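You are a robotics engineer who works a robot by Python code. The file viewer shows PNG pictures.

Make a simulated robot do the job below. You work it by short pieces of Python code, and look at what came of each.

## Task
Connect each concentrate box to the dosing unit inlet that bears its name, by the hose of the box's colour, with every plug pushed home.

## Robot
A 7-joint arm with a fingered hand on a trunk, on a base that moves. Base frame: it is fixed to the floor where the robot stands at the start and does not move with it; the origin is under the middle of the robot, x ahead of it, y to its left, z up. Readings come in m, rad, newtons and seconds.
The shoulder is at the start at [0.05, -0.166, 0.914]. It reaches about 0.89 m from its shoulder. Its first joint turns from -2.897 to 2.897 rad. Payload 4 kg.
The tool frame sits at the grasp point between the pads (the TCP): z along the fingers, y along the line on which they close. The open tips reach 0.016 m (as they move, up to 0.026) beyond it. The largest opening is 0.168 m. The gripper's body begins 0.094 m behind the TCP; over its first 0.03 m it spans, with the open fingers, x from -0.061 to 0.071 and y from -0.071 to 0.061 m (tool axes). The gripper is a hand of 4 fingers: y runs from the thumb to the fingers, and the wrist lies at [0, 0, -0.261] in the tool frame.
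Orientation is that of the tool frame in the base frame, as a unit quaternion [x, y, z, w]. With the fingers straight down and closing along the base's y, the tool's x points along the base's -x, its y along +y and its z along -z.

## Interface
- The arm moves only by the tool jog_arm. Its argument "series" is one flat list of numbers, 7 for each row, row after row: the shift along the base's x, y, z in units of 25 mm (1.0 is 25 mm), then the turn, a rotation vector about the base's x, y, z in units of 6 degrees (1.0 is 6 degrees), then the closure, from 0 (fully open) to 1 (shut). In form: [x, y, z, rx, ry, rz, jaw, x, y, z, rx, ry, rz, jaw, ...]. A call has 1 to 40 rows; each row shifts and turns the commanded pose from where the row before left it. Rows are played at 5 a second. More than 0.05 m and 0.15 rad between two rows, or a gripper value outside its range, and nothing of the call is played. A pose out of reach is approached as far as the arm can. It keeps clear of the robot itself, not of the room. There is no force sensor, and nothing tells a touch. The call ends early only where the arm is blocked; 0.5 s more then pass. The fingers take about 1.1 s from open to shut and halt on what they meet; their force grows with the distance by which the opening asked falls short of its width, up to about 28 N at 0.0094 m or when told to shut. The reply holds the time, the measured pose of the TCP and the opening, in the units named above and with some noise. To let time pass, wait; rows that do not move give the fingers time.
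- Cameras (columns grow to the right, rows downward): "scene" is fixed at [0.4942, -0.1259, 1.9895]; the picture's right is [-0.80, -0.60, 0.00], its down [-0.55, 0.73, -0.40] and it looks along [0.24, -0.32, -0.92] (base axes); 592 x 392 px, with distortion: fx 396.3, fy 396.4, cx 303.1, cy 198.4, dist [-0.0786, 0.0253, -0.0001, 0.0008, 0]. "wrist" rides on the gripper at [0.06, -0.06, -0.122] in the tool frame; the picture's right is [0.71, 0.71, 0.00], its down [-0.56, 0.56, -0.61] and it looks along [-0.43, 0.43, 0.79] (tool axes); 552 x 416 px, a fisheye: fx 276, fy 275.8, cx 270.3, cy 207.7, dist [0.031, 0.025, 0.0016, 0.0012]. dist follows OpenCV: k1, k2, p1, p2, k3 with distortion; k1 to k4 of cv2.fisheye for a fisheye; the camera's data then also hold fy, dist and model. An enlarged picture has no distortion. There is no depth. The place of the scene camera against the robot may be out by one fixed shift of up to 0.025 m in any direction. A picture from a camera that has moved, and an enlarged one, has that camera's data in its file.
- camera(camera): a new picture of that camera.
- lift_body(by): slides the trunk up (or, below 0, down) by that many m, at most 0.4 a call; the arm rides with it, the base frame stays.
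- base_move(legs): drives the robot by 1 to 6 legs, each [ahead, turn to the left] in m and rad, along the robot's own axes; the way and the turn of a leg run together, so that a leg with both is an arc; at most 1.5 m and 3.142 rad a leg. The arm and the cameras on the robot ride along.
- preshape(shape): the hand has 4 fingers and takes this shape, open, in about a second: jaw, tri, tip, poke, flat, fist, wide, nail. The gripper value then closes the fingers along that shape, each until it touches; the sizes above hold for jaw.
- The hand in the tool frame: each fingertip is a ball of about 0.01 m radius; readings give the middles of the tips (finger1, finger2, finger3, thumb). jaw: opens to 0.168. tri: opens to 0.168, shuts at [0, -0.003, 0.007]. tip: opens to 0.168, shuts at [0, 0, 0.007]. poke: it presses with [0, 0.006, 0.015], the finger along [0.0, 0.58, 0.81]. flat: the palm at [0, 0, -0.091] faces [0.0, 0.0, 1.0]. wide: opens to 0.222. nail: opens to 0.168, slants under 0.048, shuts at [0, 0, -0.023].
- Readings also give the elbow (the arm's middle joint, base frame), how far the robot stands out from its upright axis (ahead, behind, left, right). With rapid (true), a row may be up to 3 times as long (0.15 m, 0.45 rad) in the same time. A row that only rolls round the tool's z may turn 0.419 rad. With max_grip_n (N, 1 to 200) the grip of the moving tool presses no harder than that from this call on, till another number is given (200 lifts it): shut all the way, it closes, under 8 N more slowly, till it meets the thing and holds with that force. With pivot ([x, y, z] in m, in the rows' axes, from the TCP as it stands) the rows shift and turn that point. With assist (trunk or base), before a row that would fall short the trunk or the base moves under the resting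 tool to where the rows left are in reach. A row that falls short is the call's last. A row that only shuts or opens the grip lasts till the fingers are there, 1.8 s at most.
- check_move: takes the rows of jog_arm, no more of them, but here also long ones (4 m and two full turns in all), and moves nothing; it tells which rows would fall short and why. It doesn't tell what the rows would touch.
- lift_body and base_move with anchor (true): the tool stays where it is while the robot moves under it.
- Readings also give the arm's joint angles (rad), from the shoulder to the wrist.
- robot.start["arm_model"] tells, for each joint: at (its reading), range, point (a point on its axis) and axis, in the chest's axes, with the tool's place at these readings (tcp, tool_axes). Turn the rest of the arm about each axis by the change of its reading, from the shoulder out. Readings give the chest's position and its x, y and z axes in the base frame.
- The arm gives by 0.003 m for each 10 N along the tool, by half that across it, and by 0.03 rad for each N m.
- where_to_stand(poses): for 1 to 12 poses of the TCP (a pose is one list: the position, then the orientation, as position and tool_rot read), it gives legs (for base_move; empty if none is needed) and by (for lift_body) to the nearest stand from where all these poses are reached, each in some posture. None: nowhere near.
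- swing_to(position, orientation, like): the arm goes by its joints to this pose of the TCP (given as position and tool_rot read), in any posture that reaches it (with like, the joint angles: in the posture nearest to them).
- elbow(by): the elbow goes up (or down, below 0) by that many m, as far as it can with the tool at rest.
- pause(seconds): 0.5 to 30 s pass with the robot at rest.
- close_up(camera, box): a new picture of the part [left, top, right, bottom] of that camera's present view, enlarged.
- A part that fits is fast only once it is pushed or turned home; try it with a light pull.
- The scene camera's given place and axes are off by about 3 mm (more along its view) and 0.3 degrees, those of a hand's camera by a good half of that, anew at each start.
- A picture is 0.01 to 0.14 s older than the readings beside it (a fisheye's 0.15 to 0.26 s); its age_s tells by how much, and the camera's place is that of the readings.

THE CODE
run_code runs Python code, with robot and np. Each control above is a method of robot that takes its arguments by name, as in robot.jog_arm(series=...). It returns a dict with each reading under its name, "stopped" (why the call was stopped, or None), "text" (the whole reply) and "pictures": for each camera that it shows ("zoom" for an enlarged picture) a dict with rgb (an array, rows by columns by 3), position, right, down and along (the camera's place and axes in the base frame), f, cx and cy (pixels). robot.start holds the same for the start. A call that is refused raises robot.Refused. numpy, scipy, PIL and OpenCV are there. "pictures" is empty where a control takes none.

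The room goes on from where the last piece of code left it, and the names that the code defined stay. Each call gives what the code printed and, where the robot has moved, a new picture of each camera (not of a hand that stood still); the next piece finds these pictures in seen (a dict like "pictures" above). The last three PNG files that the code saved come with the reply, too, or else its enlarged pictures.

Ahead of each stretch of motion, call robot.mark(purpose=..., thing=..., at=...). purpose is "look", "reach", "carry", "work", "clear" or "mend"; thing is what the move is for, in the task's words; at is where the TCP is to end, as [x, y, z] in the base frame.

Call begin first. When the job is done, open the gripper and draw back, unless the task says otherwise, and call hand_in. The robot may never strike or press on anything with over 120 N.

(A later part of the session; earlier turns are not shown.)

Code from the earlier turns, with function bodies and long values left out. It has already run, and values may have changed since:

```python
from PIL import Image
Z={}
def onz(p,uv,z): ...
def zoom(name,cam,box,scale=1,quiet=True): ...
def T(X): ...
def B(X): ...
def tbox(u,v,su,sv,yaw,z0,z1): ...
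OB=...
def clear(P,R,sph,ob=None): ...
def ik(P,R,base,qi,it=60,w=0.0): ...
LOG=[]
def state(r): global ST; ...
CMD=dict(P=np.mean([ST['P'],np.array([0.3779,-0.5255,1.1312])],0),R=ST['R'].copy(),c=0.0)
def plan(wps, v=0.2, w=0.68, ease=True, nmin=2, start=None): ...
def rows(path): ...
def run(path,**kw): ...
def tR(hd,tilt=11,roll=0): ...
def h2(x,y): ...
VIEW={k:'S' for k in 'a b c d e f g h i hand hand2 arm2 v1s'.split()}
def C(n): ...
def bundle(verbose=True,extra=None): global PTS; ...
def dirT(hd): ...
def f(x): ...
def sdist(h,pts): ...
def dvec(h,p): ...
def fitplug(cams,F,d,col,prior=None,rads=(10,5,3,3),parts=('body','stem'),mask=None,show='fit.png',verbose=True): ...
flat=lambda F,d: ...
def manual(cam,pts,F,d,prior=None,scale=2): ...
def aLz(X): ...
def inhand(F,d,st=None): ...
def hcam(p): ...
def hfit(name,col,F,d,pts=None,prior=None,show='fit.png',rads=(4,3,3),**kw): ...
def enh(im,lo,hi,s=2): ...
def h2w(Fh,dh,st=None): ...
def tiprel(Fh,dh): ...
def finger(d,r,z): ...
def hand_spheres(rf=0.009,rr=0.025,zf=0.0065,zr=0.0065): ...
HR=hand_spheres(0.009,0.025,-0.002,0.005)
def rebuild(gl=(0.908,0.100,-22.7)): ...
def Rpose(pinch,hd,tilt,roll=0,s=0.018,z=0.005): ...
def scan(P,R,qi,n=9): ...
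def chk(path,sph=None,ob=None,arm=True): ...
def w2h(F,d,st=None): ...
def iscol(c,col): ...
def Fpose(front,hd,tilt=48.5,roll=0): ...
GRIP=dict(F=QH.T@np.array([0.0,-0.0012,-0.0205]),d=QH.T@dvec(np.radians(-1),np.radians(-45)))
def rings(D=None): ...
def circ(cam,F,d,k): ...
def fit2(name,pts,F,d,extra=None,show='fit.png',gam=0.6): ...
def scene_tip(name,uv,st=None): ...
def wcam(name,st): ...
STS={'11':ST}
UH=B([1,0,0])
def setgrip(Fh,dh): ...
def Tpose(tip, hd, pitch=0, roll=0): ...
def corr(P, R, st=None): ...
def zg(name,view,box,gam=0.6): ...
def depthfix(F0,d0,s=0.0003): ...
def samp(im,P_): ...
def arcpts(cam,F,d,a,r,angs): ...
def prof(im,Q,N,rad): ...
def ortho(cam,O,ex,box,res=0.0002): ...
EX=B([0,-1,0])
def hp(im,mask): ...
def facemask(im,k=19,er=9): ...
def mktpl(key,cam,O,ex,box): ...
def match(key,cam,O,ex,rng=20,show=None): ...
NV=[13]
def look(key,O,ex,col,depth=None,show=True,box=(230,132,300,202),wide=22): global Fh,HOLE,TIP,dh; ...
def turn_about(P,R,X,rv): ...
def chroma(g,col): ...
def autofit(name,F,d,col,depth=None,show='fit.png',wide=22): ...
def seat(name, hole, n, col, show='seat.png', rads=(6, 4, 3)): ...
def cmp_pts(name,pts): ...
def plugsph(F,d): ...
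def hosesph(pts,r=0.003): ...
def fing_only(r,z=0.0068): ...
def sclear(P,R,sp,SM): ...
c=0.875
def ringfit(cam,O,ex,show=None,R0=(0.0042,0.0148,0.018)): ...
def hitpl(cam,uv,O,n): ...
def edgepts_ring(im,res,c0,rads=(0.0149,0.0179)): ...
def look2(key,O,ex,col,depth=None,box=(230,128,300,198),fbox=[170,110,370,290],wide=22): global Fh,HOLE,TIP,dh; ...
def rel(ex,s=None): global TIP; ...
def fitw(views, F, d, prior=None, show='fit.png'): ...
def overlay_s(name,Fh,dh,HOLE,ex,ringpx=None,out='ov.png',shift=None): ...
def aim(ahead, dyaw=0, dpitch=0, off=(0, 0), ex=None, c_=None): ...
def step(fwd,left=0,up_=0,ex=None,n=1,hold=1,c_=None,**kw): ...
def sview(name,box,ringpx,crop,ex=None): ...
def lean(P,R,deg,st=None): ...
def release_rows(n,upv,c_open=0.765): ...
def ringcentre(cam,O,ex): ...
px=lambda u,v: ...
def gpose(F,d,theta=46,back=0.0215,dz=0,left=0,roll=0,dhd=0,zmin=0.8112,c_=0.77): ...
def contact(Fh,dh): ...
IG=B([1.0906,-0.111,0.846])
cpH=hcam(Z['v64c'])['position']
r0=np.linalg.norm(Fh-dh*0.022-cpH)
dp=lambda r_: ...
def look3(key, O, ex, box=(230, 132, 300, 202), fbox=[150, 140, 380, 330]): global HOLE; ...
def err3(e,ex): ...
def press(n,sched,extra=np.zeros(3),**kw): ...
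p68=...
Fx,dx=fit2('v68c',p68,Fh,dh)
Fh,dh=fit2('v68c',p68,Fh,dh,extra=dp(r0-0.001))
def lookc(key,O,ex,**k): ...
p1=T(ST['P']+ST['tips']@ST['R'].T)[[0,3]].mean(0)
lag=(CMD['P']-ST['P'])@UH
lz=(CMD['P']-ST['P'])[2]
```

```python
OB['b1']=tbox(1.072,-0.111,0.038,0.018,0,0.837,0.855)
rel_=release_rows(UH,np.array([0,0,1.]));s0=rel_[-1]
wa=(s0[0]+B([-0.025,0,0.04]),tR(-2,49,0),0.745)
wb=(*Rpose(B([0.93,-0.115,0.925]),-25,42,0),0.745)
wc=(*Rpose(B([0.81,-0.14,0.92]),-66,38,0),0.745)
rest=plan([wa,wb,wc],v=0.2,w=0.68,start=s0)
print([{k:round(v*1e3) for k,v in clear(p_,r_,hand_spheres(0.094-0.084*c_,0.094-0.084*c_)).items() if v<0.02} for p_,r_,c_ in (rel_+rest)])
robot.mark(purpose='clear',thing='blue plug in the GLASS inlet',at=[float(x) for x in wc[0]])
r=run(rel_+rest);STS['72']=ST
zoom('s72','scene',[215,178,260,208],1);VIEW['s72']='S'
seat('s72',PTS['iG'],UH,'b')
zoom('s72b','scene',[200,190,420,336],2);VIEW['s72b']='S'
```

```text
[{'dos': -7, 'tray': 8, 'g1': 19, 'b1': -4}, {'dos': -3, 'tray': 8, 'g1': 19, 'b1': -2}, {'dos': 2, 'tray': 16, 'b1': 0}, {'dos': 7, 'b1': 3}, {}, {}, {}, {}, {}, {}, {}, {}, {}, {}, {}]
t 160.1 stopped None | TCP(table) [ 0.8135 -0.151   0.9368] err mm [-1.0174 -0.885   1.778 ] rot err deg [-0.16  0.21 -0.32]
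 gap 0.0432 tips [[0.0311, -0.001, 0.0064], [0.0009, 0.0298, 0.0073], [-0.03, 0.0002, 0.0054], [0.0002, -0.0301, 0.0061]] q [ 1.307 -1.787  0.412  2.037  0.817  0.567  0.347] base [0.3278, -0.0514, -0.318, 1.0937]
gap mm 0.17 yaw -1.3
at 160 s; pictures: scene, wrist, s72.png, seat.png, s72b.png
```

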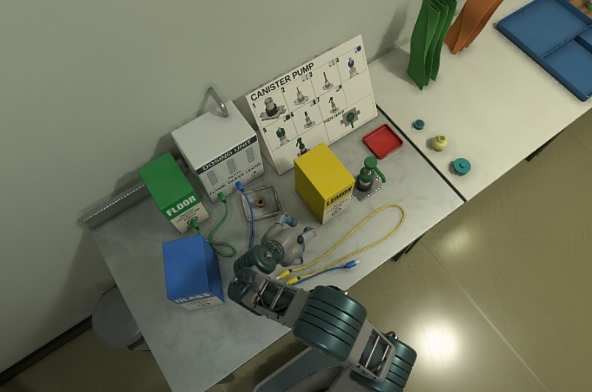

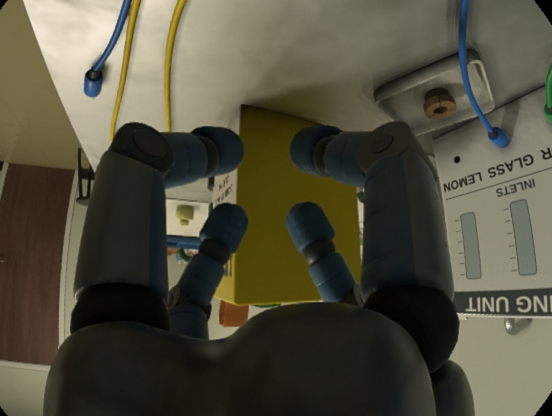

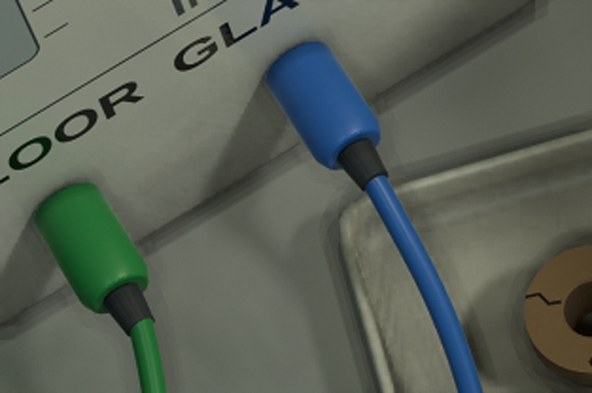

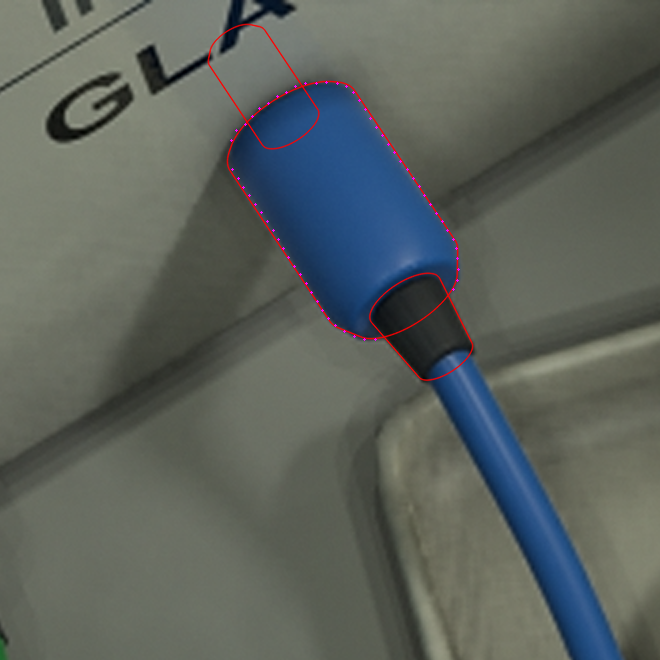

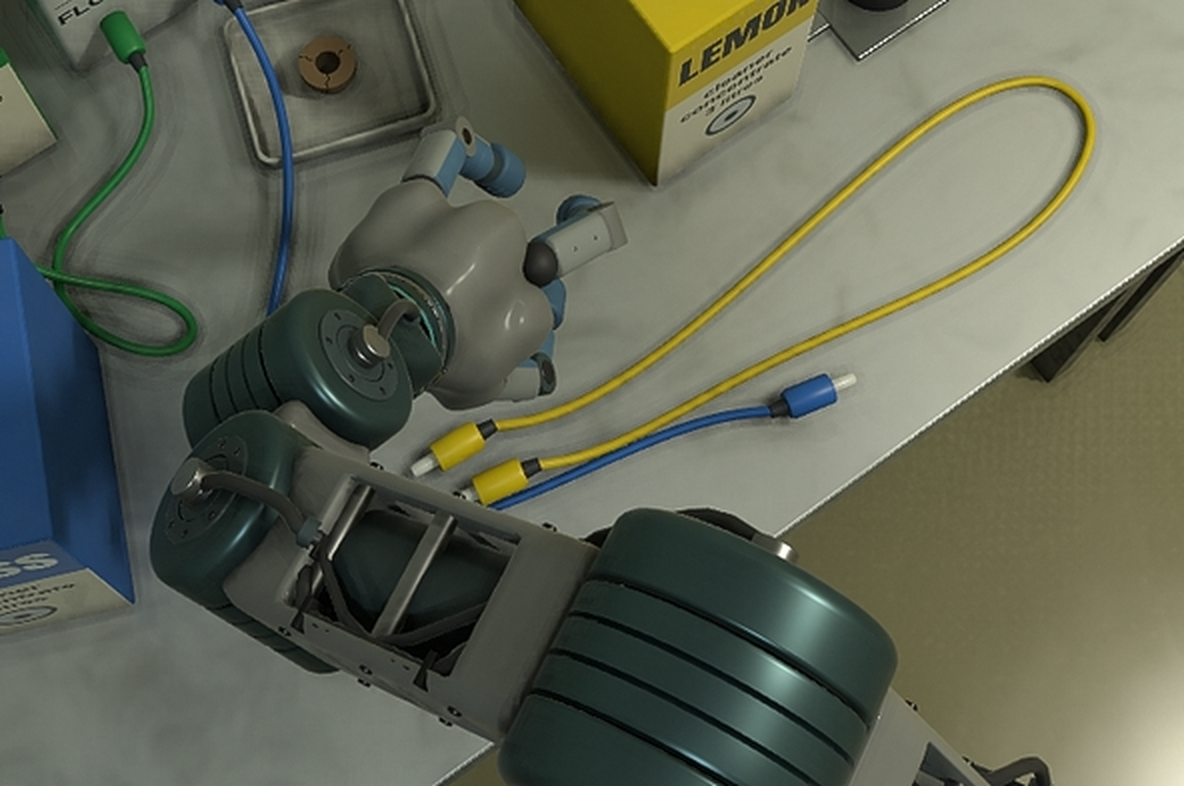

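```python
zoom('s72c','scene',[330,252,372,280],1);VIEW['s72c']='S'
Z['v72c']=robot.close_up(camera='wrist',box=[60,45,130,115])['pictures']['zoom'];VIEW['v72c']='72'
cs=C('s72b');pxs=lambda u,v:((u+.5)/2-.5,(v+.5)/2-.5)
f_=onz(cs,pxs(833,388),0.8075);r_=onz(cs,pxs(783,402),0.8075);d_=(f_-r_)/np.linalg.norm(f_-r_)
Fb2,db2=fitplug([C('s72c')],f_,d_,'b',prior=lambda F,d:[(F[2]-0.8078)/0.0002],show='f1.png')
Fb2w,db2w=fitplug([wcam('v72c',STS['72'])],Fb2+[0,0,0.002],db2,'b',prior=lambda F,d:[(F[2]-0.8098)/0.0003],rads=(16,8,4,3),parts=('body',),show='f2.png')
zoom('s72g','scene',[165,285,235,331],2);VIEW['s72g']='S'
```

```text
plug front [ 0.6748 -0.2669  0.8078] heading -102.9 pitch -1.6 rms 1.21 69
plug front [ 0.6707 -0.2716  0.8098] heading -104.9 pitch 3.3 rms 0.78 28
at 160 s; pictures: f1.png, f2.png, s72g.png
```

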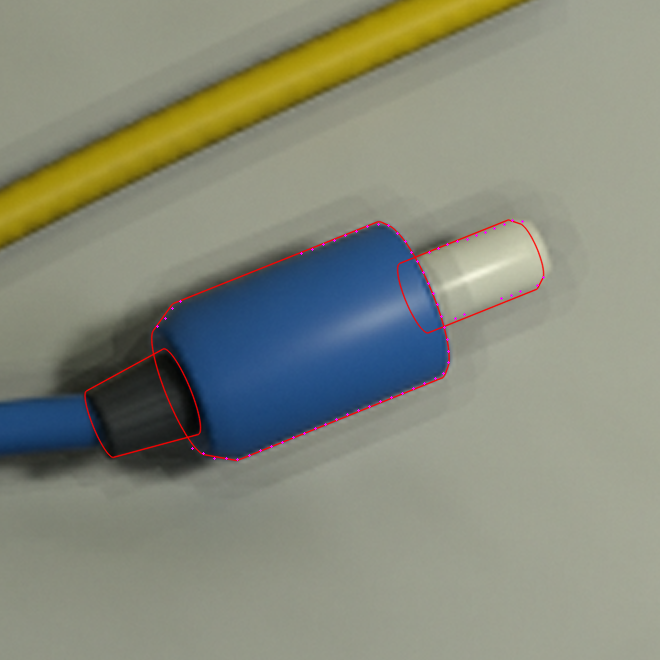

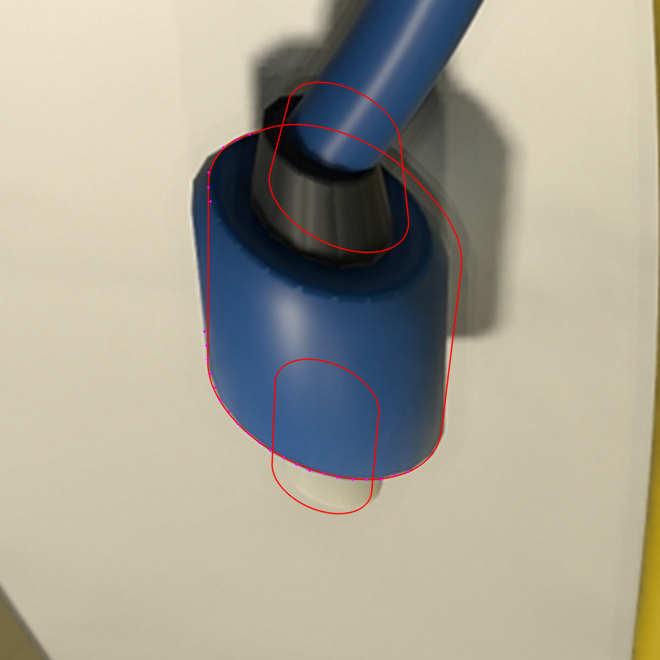

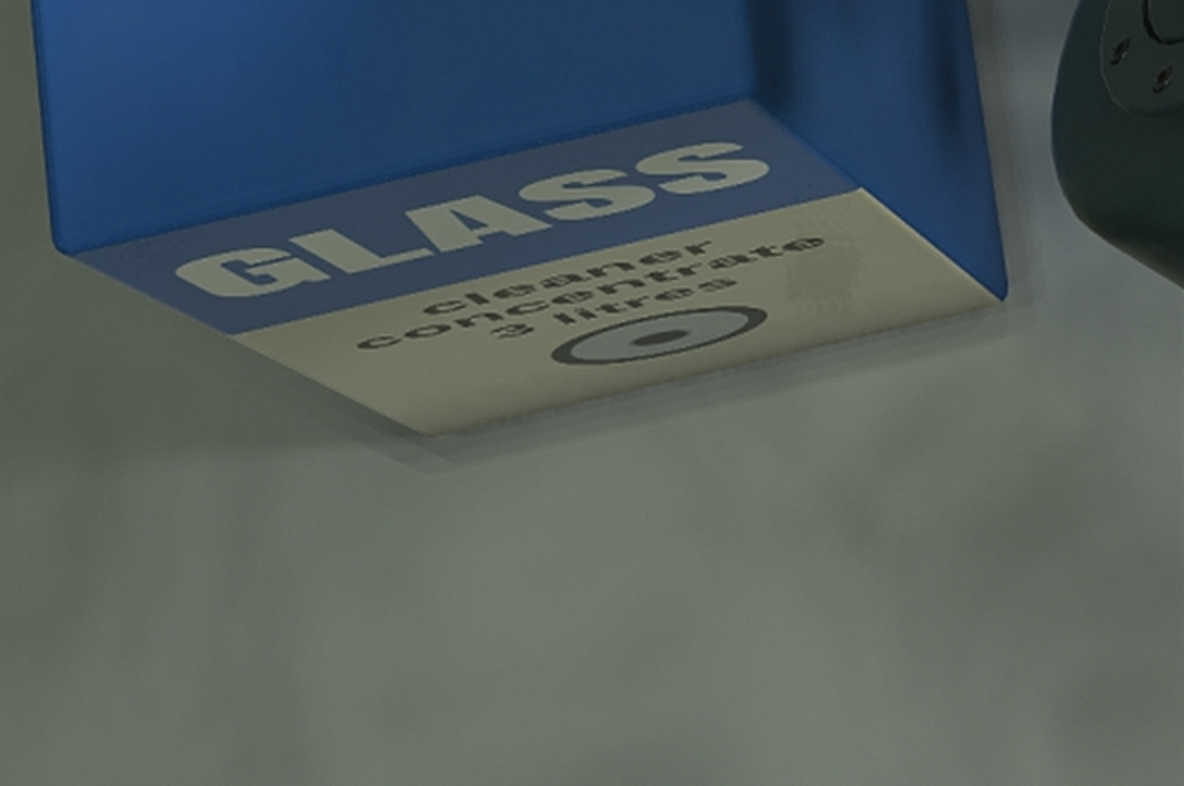

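```python
cs=C('s72g');sg=onz(cs,pxs(659,336),0.8436);a_,b_=[onz(cs,pxs(*q),0.8436+0.0782) for q in((233,333),(862,188))]
print(T(sg),T(a_),T(b_),T((a_+b_)/2),np.degrees(np.arctan2(*T(a_-b_)[[1,0]]))-90,np.linalg.norm(a_-b_))
HG=-22.4;NG=dirT(HG);EXG=-np.cross([0,0,1.],NG);SG=sg+B([0,-0.002,0.0026])
setgrip(np.array([0.0005,0,-0.020]),dvec(0,np.radians(-44)))
for roll in (0,15,30):
  for tilt,depth in ((44,-0.04),(40,-0.003),(52,0.014)):
    P,R=Rpose(SG+NG*(depth-0.014-0.022),HG,tilt,roll,s=0.015,z=0.004)
    q,e=ik(P,R,ST['base'],ST['q']);print(roll,tilt,q.round(2),round(e,4),{k:round(v*1e3) for k,v in clear(P,R,HR).items() if v<0.03})
    print('   ',robot.check_move(series=rows([(P,R,c)]))['text'].split('fingertips')[0][:300].strip()) if tilt==52 else None
```

```text
[0.8177 0.1669 0.8436] [0.8363 0.2129 0.9218] [0.7987 0.1199 0.9218] [0.8175 0.1664 0.9218] -21.95985133284016 0.10029726573001198
0 44 [ 0.74 -2.25  0.68  2.08  0.85  0.49  0.73] 0.0 {}
0 40 [ 0.89 -2.19  0.66  2.    0.78  0.43  0.55] 0.0 {'glass': 16}
0 52 [ 0.83 -2.24  0.81  1.99  0.97  0.38  0.65] 0.0 {'glass': 3}
    every row is in reach
15 44 [ 0.7  -2.28  0.6   2.34  0.82  0.24  1.1 ] 0.0 {'table': 28}
15 40 [ 1.02 -2.29  0.61  2.17  0.72  0.13  0.78] 0.0 {'glass': 16, 'table': 28}
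15 52 [ 0.84 -2.28  0.76  2.2   0.95  0.16  1.  ] 0.0 {'glass': 3, 'table': 28}
    every row is in reach
30 44 [ 0.64 -2.33  0.65  2.54  0.89  0.    1.53] 0.0056 {'table': 24}
30 40 [ 1.04 -2.32  0.62  2.37  0.77 -0.21  1.11] 0.0 {'glass': 16, 'table': 24}
30 52 [ 0.74 -2.28  0.8   2.42  1.01 -0.05  1.48] 0.0 {'glass': 3, 'table': 20}
    every row is in reach
at 160 s; pictures: scene, wrist
```

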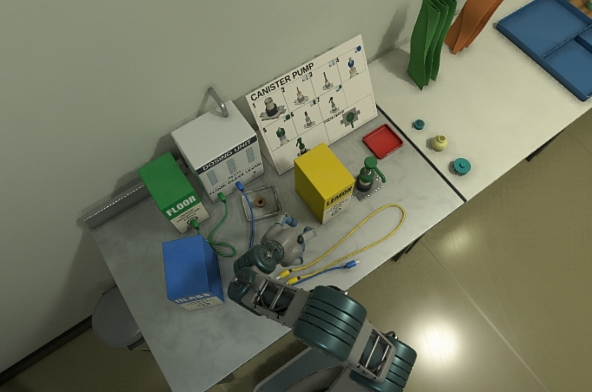

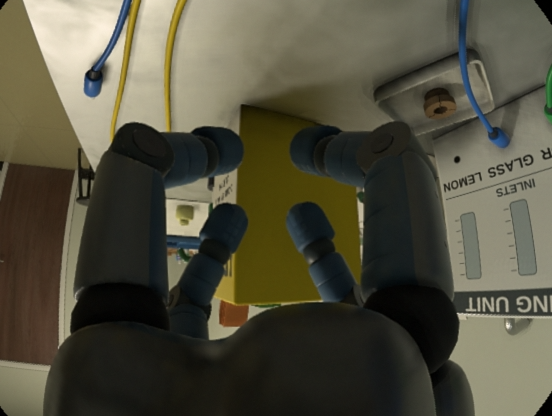

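```python
HG=-22.1;NG=dirT(HG);EXG=-np.cross([0,0,1.],NG)
Fg=B([0.6735,-0.2685,0.810]);dg=dirT(-103)
Pg,Rg=gpose(Fg,dg,theta=47,c_=0.745)
wa=(Pg+B([0.03,0.035,0.055]),tR(-94,44,0),0.745)
path=plan([wa,(Pg+[0,0,0.010],Rg,0.745)],v=0.17,w=0.68);chk(path)
robot.mark(purpose='reach',thing='second blue hose plug',at=[float(x) for x in Pg])
r=run(path+[path[-1]]);STS['73']=ST
zg('v73c','73',[225,100,305,180])
Z['v73a']=robot.close_up(camera='wrist',box=[170,20,370,220])['pictures']['zoom'];VIEW['v73a']='73'
Fh,dh=w2h(Fg,dg);contact(Fh,dh)
Fh,dh=autofit('v73c',Fh,dh,'b',show='fit.png',wide=34);contact(Fh,dh);Fg,dg=h2w(Fh,dh);print(T(Fg),T(dg))
```

```text
8 rows; hand {'table': 0.0105} arm {} [ 1.47 -1.78  0.75  2.1   0.85  0.59  0.95]
every row is in reach

t 162.1 stopped None | TCP(table) [ 0.6775 -0.2553  0.8427] err mm [ 0.7688 -0.8558  0.4773] rot err deg [ 0.03  0.17 -0.03]
 gap 0.0432 tips [[0.0311, -0.001, 0.0064], [0.0009, 0.0298, 0.0073], [-0.03, 0.0002, 0.0054], [0.0002, -0.0301, 0.0061]] q [ 1.477 -1.789  0.768  2.079  0.857  0.595  0.932] base [0.3278, -0.0514, -0.318, 1.0953]
hand frame [-14.6  -0.8 -32.3] theta 47.0 yaw 0.0 | at contact: along -20.8 above 15.4 left 0.8 | tips z [0.8217 0.8229]
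v73c front [-15.3  -0.  -33. ] tip [ -6.2   0.1 -43.6] yaw 0.8 pitch -49.4 rms 0.5 [33, 29]
hand frame [-15.3  -0.  -33. ] theta 49.4 yaw 0.8 | at contact: along -21.5 above 15.5 left 0.2 | tips z [0.8217 0.8229]
[ 0.6743 -0.2686  0.809 ] [-0.2169 -0.9753 -0.0426]
at 162 s; pictures: scene, wrist, v73c.png, fit.png
```

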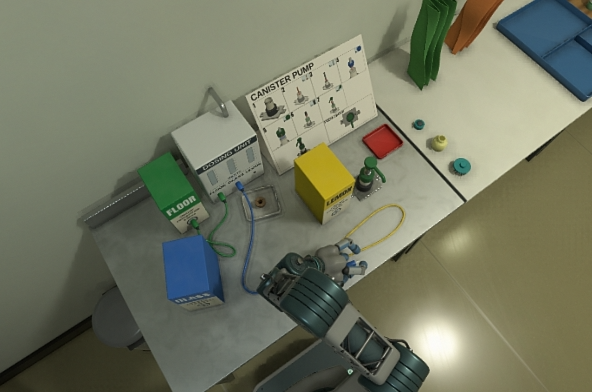

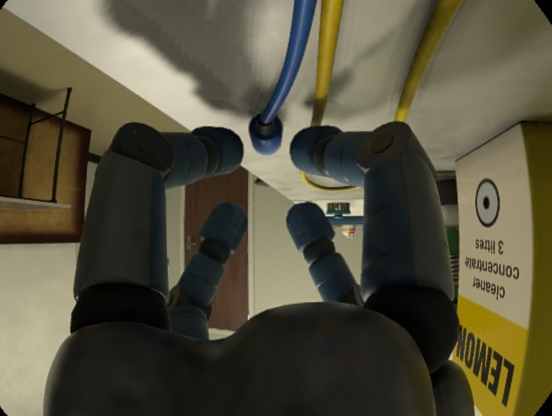

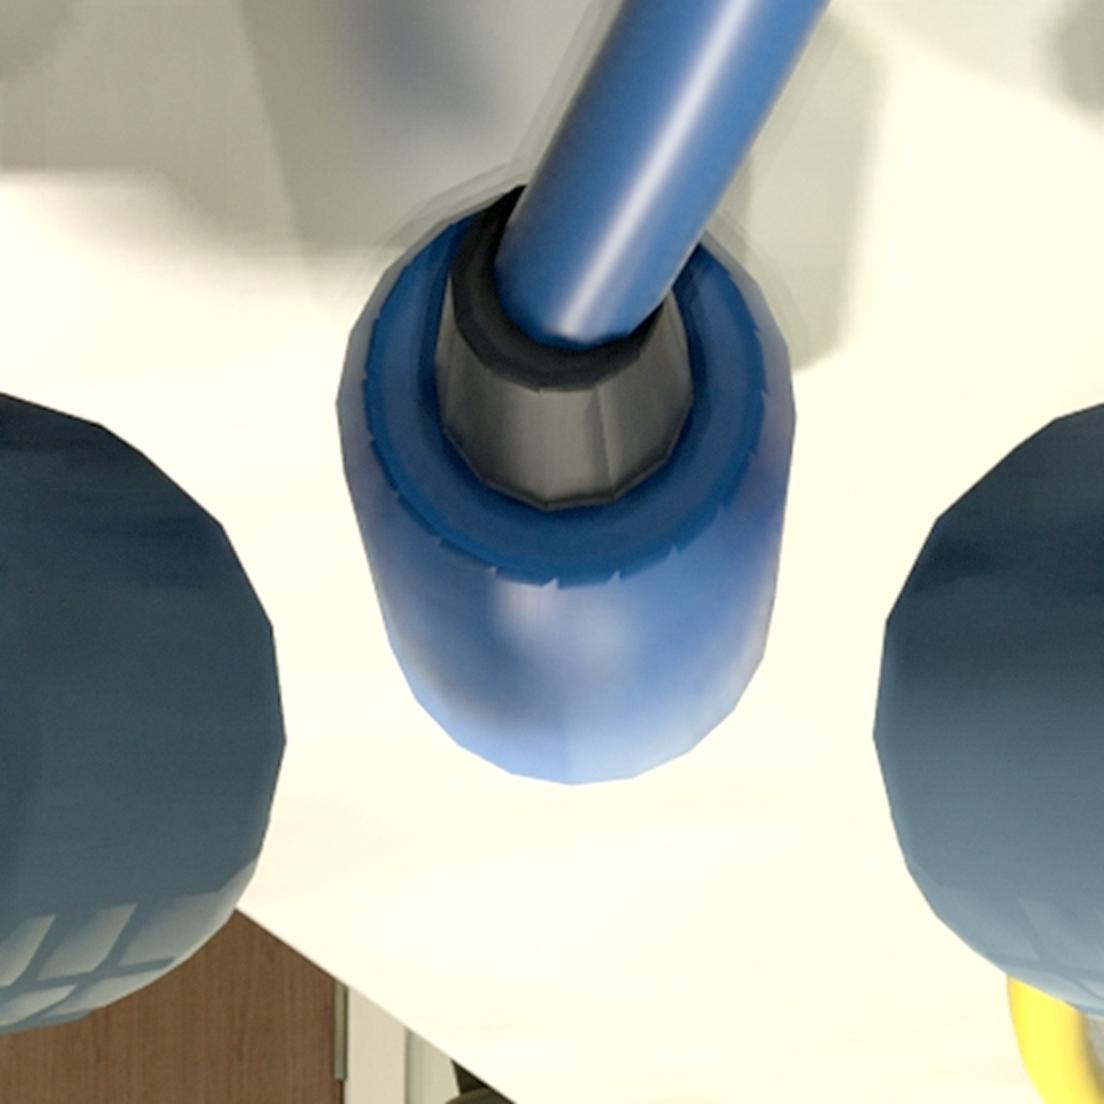

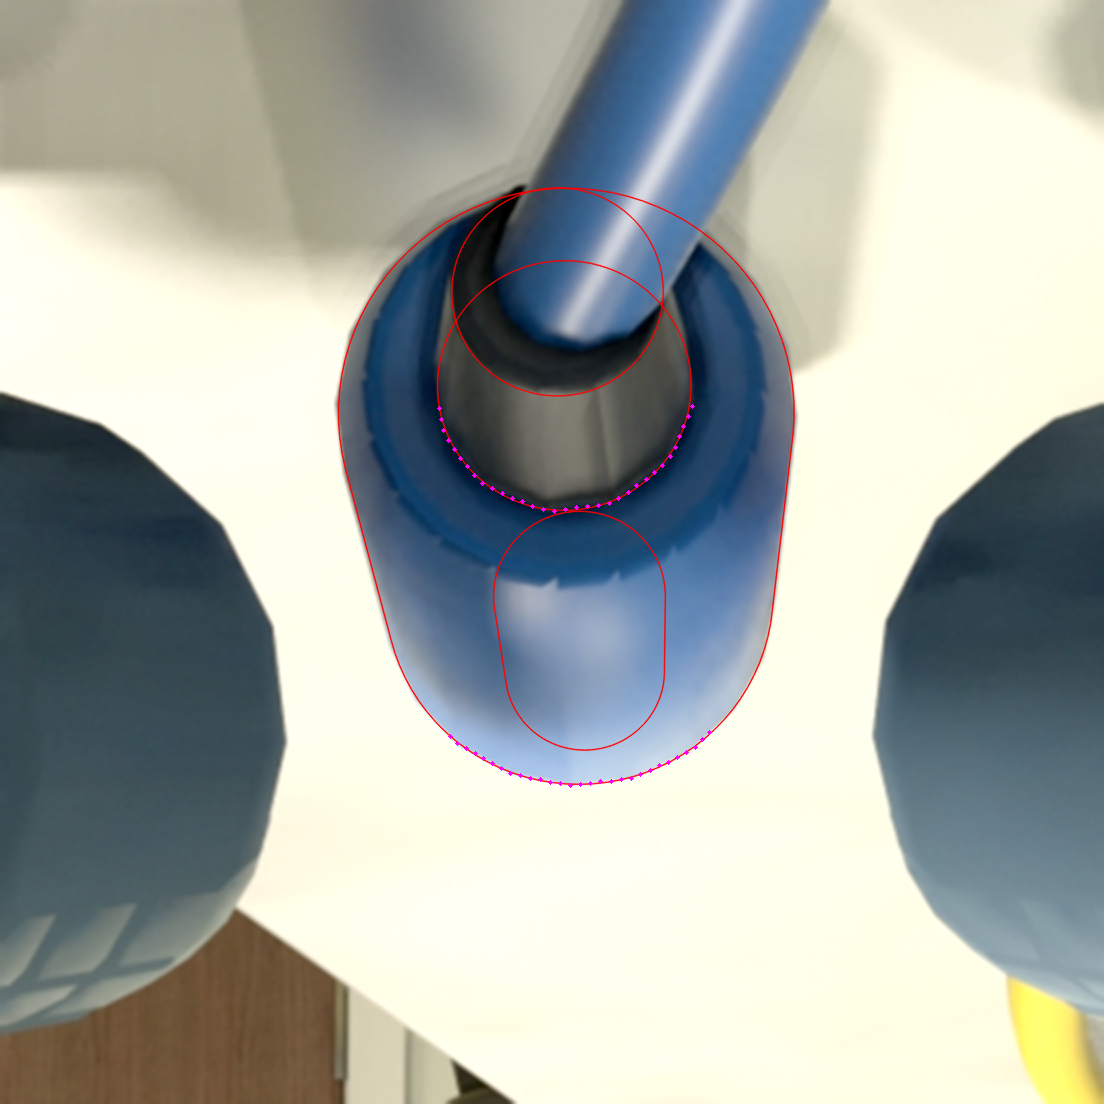

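```python
va=wcam('v73a',STS['73']);im=va['rgb'].astype(float);ye=chroma(im,'y')[...,0]
yh=[]
for y in range(5,300,25):
    xs=np.where(ye[y,330:520]>110)[0]
    if len(xs)>5: yh.append(onz(va,(330+xs.mean(),y),0.804))
l1=np.cross([0,0,1.],dg);l1/=np.linalg.norm(l1);fw=np.cross(l1,[0,0,1.])
print([(round((q-Fg)@fw*1e3),round((q-Fg)@l1*1e3,1)) for q in yh])
yh.append(yh[-1]+(yh[-1]-yh[-2])*2)
SMb={'b2':plugsph(Fg,dg),'yel':hosesph(yh)}
for cc,lf in ((0.745,0),(0.785,0),(0.785,-0.001),(0.785,-0.002)):
    Pg,Rg=gpose(Fg,dg,theta=48,c_=cc,left=lf);rr=0.094-0.084*cc
    print(cc,lf,sclear(Pg,Rg,hand_spheres(rr,rr),SMb))
```

```text
[(-99, np.float64(20.0)), (-96, np.float64(20.3)), (-93, np.float64(20.6)), (-89, np.float64(21.0)), (-85, np.float64(21.4)), (-81, np.float64(21.9)), (-76, np.float64(22.5)), (-70, np.float64(23.1)), (-64, np.float64(23.8)), (-56, np.float64(24.6)), (-48, np.float64(25.4)), (-38, np.float64(26.7))]
0.745 0 {'b2': 3.5, 'yel': -3.2, 'table': 0.6}
0.785 0 {'b2': 0.9, 'yel': -1.6, 'table': 0.6}
0.785 -0.001 {'b2': -0.1, 'yel': -1.2, 'table': 0.6}
0.785 -0.002 {'b2': -1.0, 'yel': -0.8, 'table': 0.6}
at 162 s; pictures: none, as the robot has not moved
```

```python
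def pinch_rows(Pg,Rg,c0=0.785,deep=0.0):
    P0,R0=corr(Pg,Rg)
    pa=plan([(P0,R0,c0)],v=0.03,w=0.3)
    return pa+[(P0+[0,0,z_-deep],R0,c_) for z_,c_ in((-0.0015,c0),(-0.003,0.805),(-0.0052,0.83),(-0.0065,0.875),(-0.0065,0.875))]
Pg,Rg=gpose(Fg,dg,theta=48,c_=0.785,left=-0.0007,back=0.0215,zmin=0.8108)
r=run(pinch_rows(Pg,Rg),max_grip_n=18);STS['74']=ST
zg('v74c','74',[225,122,305,202])
Fh,dh=w2h(Fg,dg);Fh,dh=autofit('v74c',Fh,dh,'b',show='fit.png',wide=30);tiprel(Fh,dh)
print((ST['P']+ST['tips']@ST['R'].T)[:,2],T(h2w(Fh,dh)[0]),np.linalg.norm(ST['tips'][0]-ST['tips'][3]))
```

```text
t 164.5 stopped None | TCP(table) [ 0.6757 -0.2547  0.8248] err mm [-0.1563 -0.6275  1.9097] rot err deg [-0.07  0.26 -0.19]
 gap 0.0309 tips [[0.0211, -0.0001, 0.0049], [0.0003, 0.0101, 0.0001], [-0.0098, 0.0001, 0.0001], [-0.0005, -0.021, 0.0051]] q [ 1.489 -1.789  0.805  2.077  0.815  0.552  0.965] base [0.3278, -0.0514, -0.318, 1.0953]
v74c front [ -1.   -0.8 -20.7] tip [  8.3  -1.6 -31.2] yaw -4.9 pitch -48.4 rms 0.51 [33, 29]
along -22.0 perp [ 0.5 14.4 -0.6]
along -10.6 perp [14.9  7.5 12.6]
along -9.8 perp [14.4 -6.6 13.3]
along -19.8 perp [ -0.4 -15.5   0.8]
[0.8106 0.8297 0.8297 0.8109] [ 0.6718 -0.2683  0.8096] 0.030056779601281308
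at 165 s; pictures: scene, wrist, v74c.png, fit.png
```

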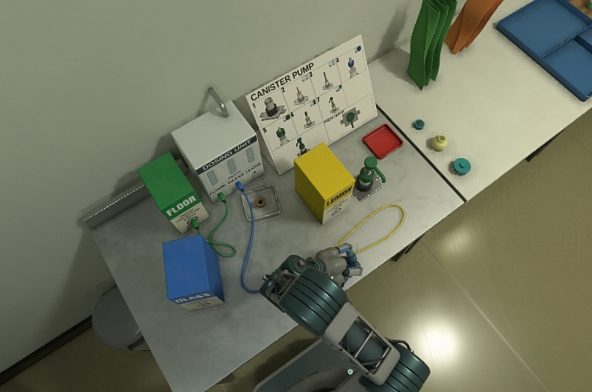

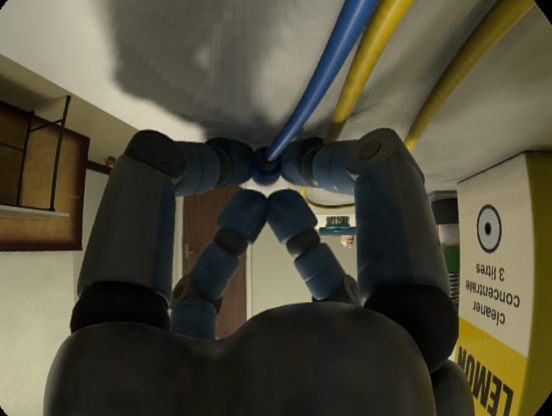

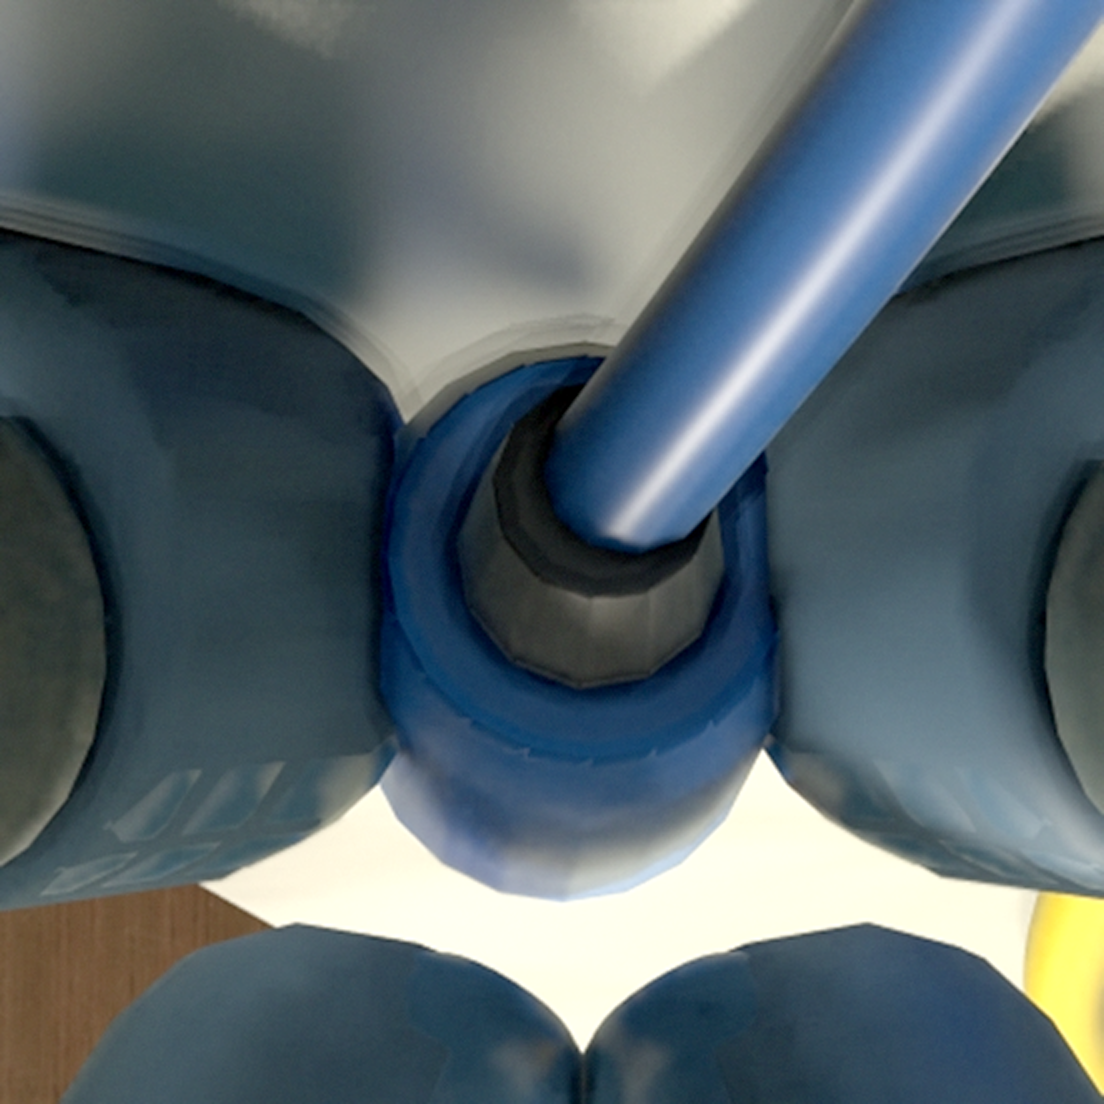

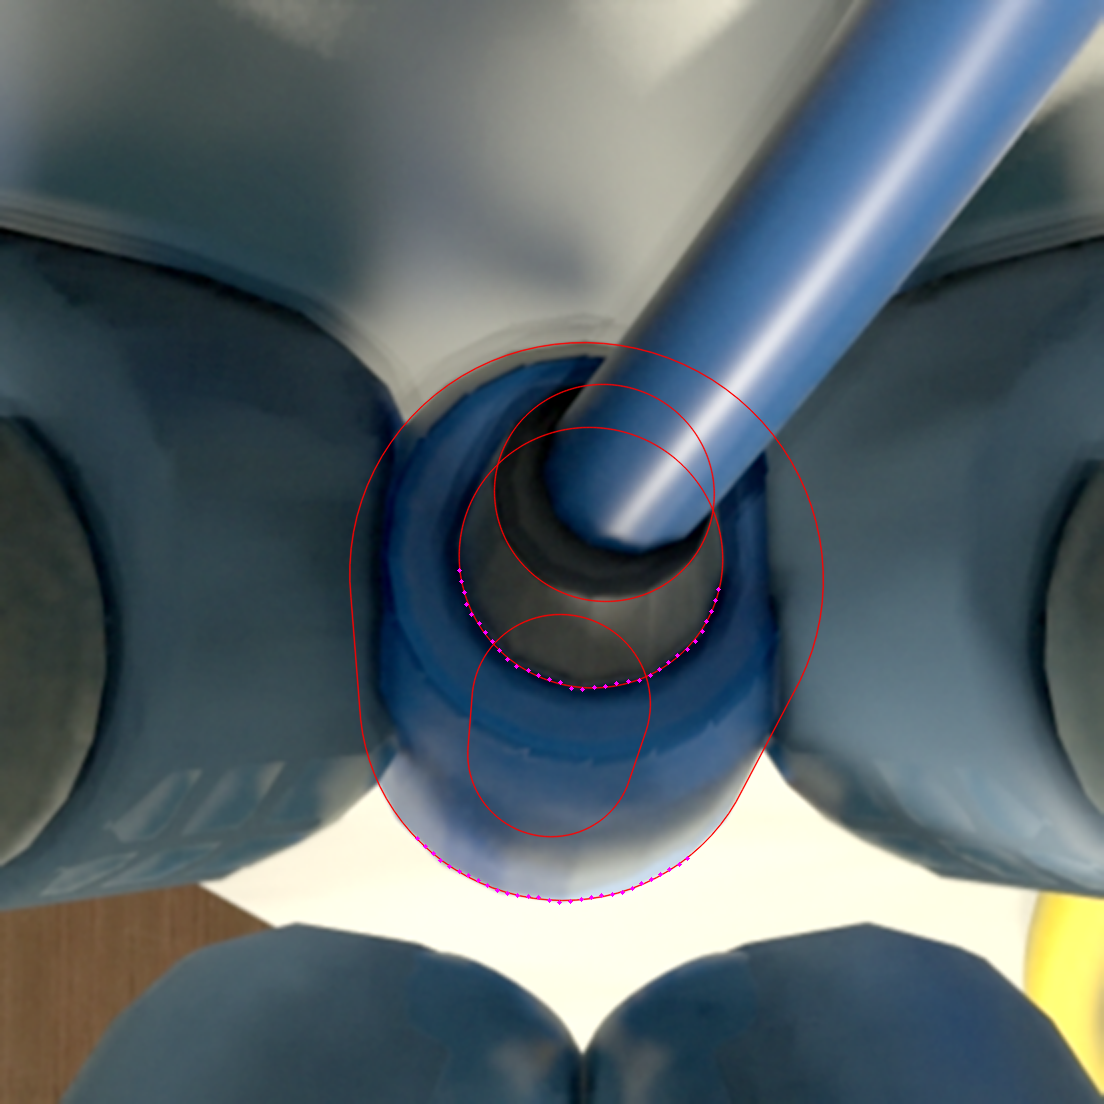

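```python
setgrip(Fh,dh)
w1=(CMD['P']+B([0.001,0.004,0.04]),CMD['R'],c)
w2=(*Fpose(B([0.70,-0.175,0.90]),-80,44,0),c)
w3=(*Fpose(B([0.735,-0.02,0.905]),-46,44,0),c)
w4=(*Fpose(B([0.752,0.13,0.88]),-24,46,0),c)
w5=(*Tpose(SG-NG*0.035+[0,0,0.008],HG,0,0),c)
path=plan([w1,w2,w3,w4,w5],v=0.18,w=0.6);chk(path,HR)
print([round(clear(p_,r_,HR)['glass']*1e3) for p_,r_,_ in path])
```

```text
18 rows; hand {'glass': 0.0387, 'table': 0.0077} arm {} [ 0.63 -2.22  0.66  2.2   0.89  0.44  0.8 ]
every row is in reach

[152, 152, 145, 138, 135, 137, 141, 135, 119, 105, 88, 72, 48, 39, 46, 51, 50, 50]
at 165 s; pictures: scene, wrist
```

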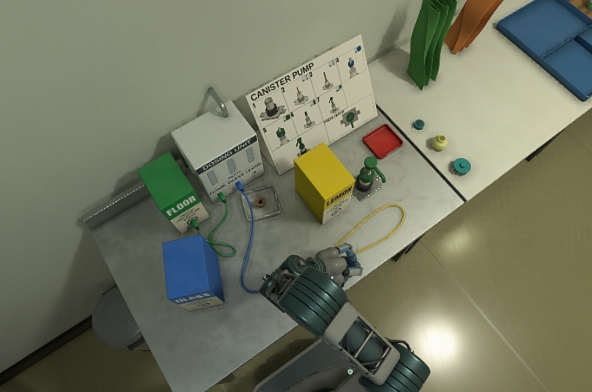

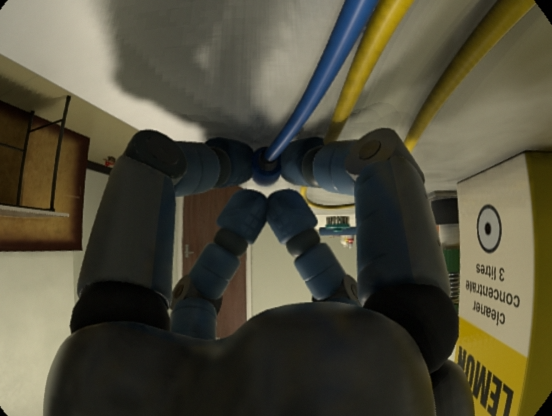

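```python
robot.mark(purpose='carry',thing='blue hose plug to the GLASS box',at=[float(x) for x in w5[0]])
r=run(path[:13]);STS['75']=ST
zoom('s75','scene',[170,220,400,392],2);VIEW['s75']='S'
zg('v75c','75',[225,122,305,202])
```

```text
t 167.7 stopped None | TCP(table) [0.7315 0.0596 0.9135] err mm [-0.2878 -0.5058  0.1787] rot err deg [-0.3   0.17 -0.16]
 gap 0.0295 tips [[0.0215, 0.0, 0.0046], [0.0003, 0.0128, 0.0017], [-0.0139, -0.0003, 0.002], [0.0002, -0.0221, 0.0049]] q [ 0.998 -2.381  0.389  2.353  0.862  0.571  0.77 ] base [0.3278, -0.0514, -0.318, 1.0948]
at 168 s; pictures: scene, wrist, s75.png, v75c.png
```

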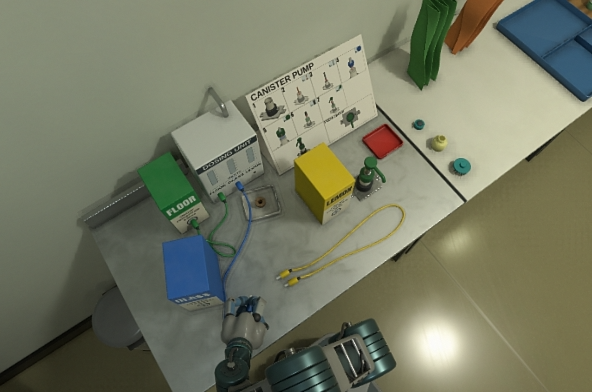

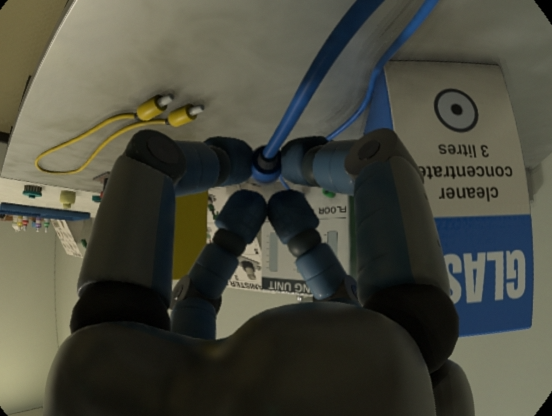

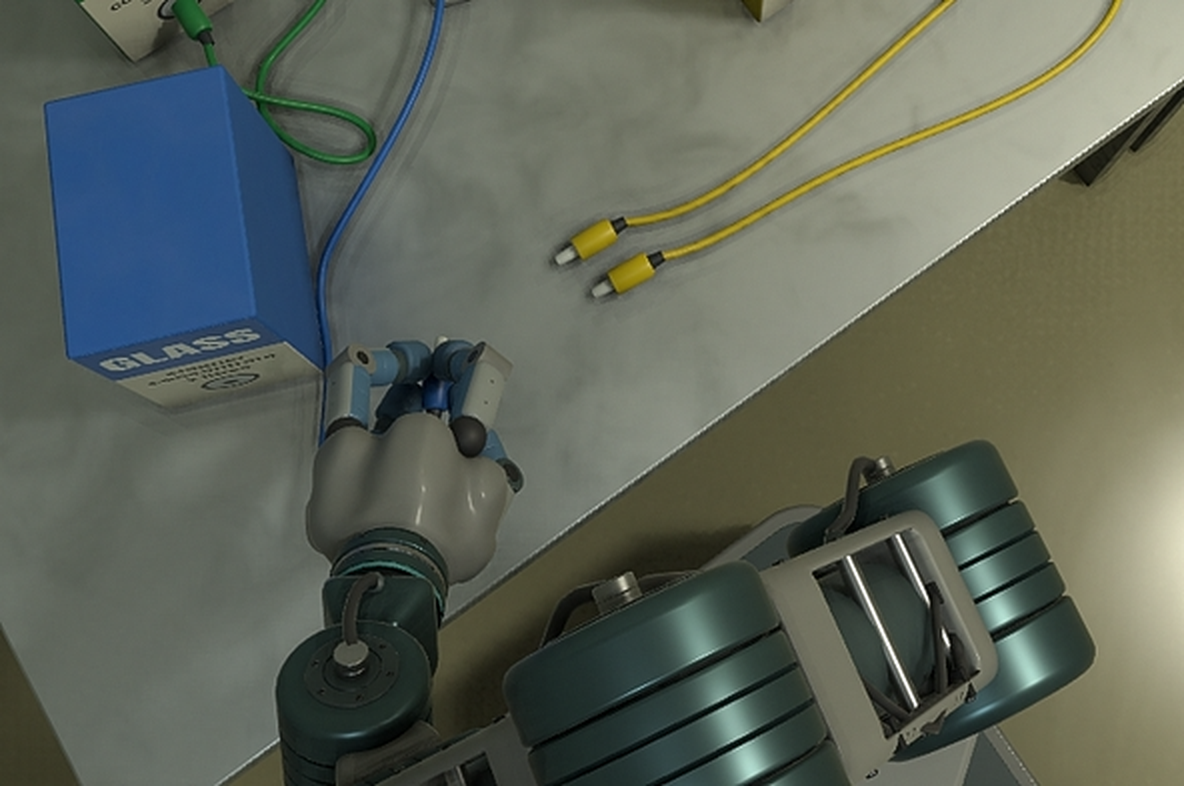

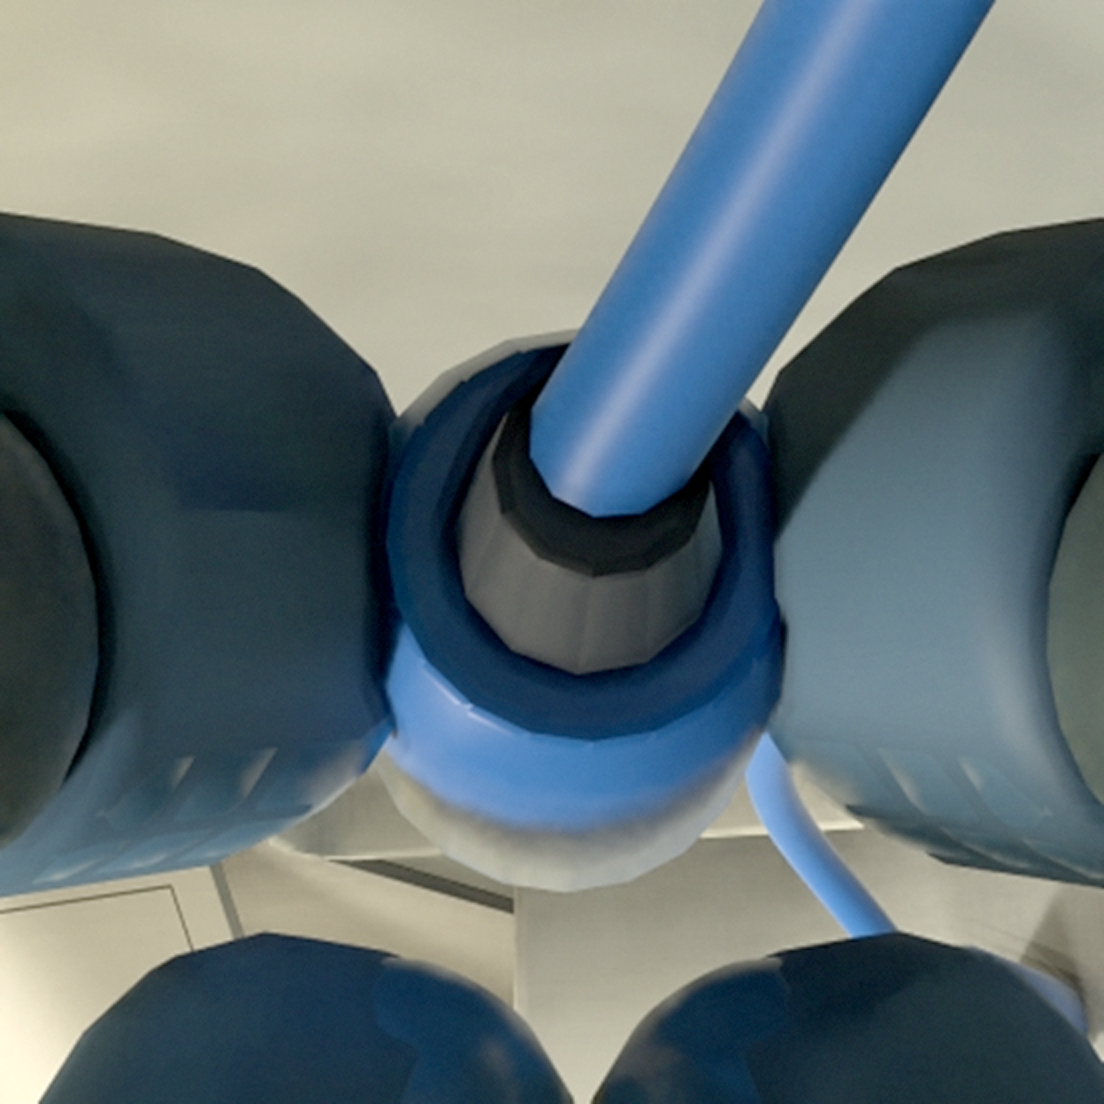

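```python
Z['v75g']=robot.close_up(camera='wrist',box=[380,50,530,200])['pictures']['zoom'];VIEW['v75g']='75'
zoom('s75y','scene',[268,258,316,292],1);VIEW['s75y']='S'
zoom('s75all','scene',[240,170,440,303],1);VIEW['s75all']='S'
h75,s_=match('sB',wcam('v75g',STS['75']),SG,EXG,rng=24);print(T(h75),s_,T(SG))
p75=dict(body=[(380,770),(405,812),(445,853),(505,880),(570,892),(630,880),(690,850),(740,790),(420,392),(500,342),(570,330)],bbase=[(458,530),(466,595),(510,652),(578,675),(650,660),(703,615),(722,550)],bend=[(494,465),(500,515),(540,560),(597,577),(655,563),(698,525),(714,480)])
F_,d_=fit2('v75c',p75,Fh,dh,extra=dp(np.linalg.norm(Fh-dh*0.022-cpH)),show=None);tiprel(F_,d_);Fh,dh=F_,d_;setgrip(Fh,dh)
w4=(*Fpose(B([0.76,0.135,0.878]),-21,46,0),c)
w5=(*Tpose(SG-NG*0.012+[0,0,0.002],HG,0,0),c)
path=plan([w4,w5],v=0.13,w=0.5)
print([round(clear(p_,r_,HR)['glass']*1e3) for p_,r_,_ in path],[round((p_+r_@(GRIP['F']+GRIP['d']*0.014)-SG)@NG*1e3) for p_,r_,_ in path])
r=run(path+[path[-1]],max_grip_n=22)
NV[0]=75
e=look3('sB',SG,EXG,fbox=[160,120,380,320])
Image.fromarray(enh(255*(Z['v76b']['rgb']/255.)**0.6,20,200,2)).save('face.png')
```

```text
[0.8186 0.1672 0.8467] 0.96 [0.8177 0.1649 0.8462]
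front [ -1.3  -0.6 -20.8] tip [  8.1  -1.3 -31.2] yaw -4.3 pitch -48.0 res [-0.3 -0.3  0.2 -0.8  0.1 -0.4  0.2 -0.3  0.2  0.3 -0.6  0.2  1.4  2.2  1.4  0.6  0.9  0.1 -0.7  0.3 -0.5 -1.4 -1.6 -0.3  0.8 -0.1]
along -22.1 perp [ 0.9 14.7 -0.2]
along -7.9 perp [15.4  9.5 13.2]
along -6.2 perp [15.1 -9.7 14.2]
along -20.7 perp [ -0.6 -15.9   0.5]
[44, 39, 41, 42, 42, 36, 30, 27] [-16, -21, -25, -28, -28, -22, -15, -12]
t 169.7 stopped None | TCP(table) [0.7794 0.179  0.8621] err mm [-0.6393 -1.0844 -0.9897] rot err deg [-0.22  0.12 -0.06]
 gap 0.0287 tips [[0.0227, -0.0001, 0.0058], [0.0001, 0.0119, 0.001], [-0.012, -0.0003, 0.0007], [-0.0006, -0.0214, 0.005]] q [ 0.524 -2.054  0.642  2.281  0.864  0.367  0.815] base [0.3278, -0.0514, -0.318, 1.0948]
  hole [0.8179 0.1655 0.8459] 0.98 | hole-tip mm: ahead 12.2 left 2.0 up -1.3 | plug yaw -0.1 pitch -0.0
at 170 s; pictures: scene, wrist, match.png, fit.png, face.png
```

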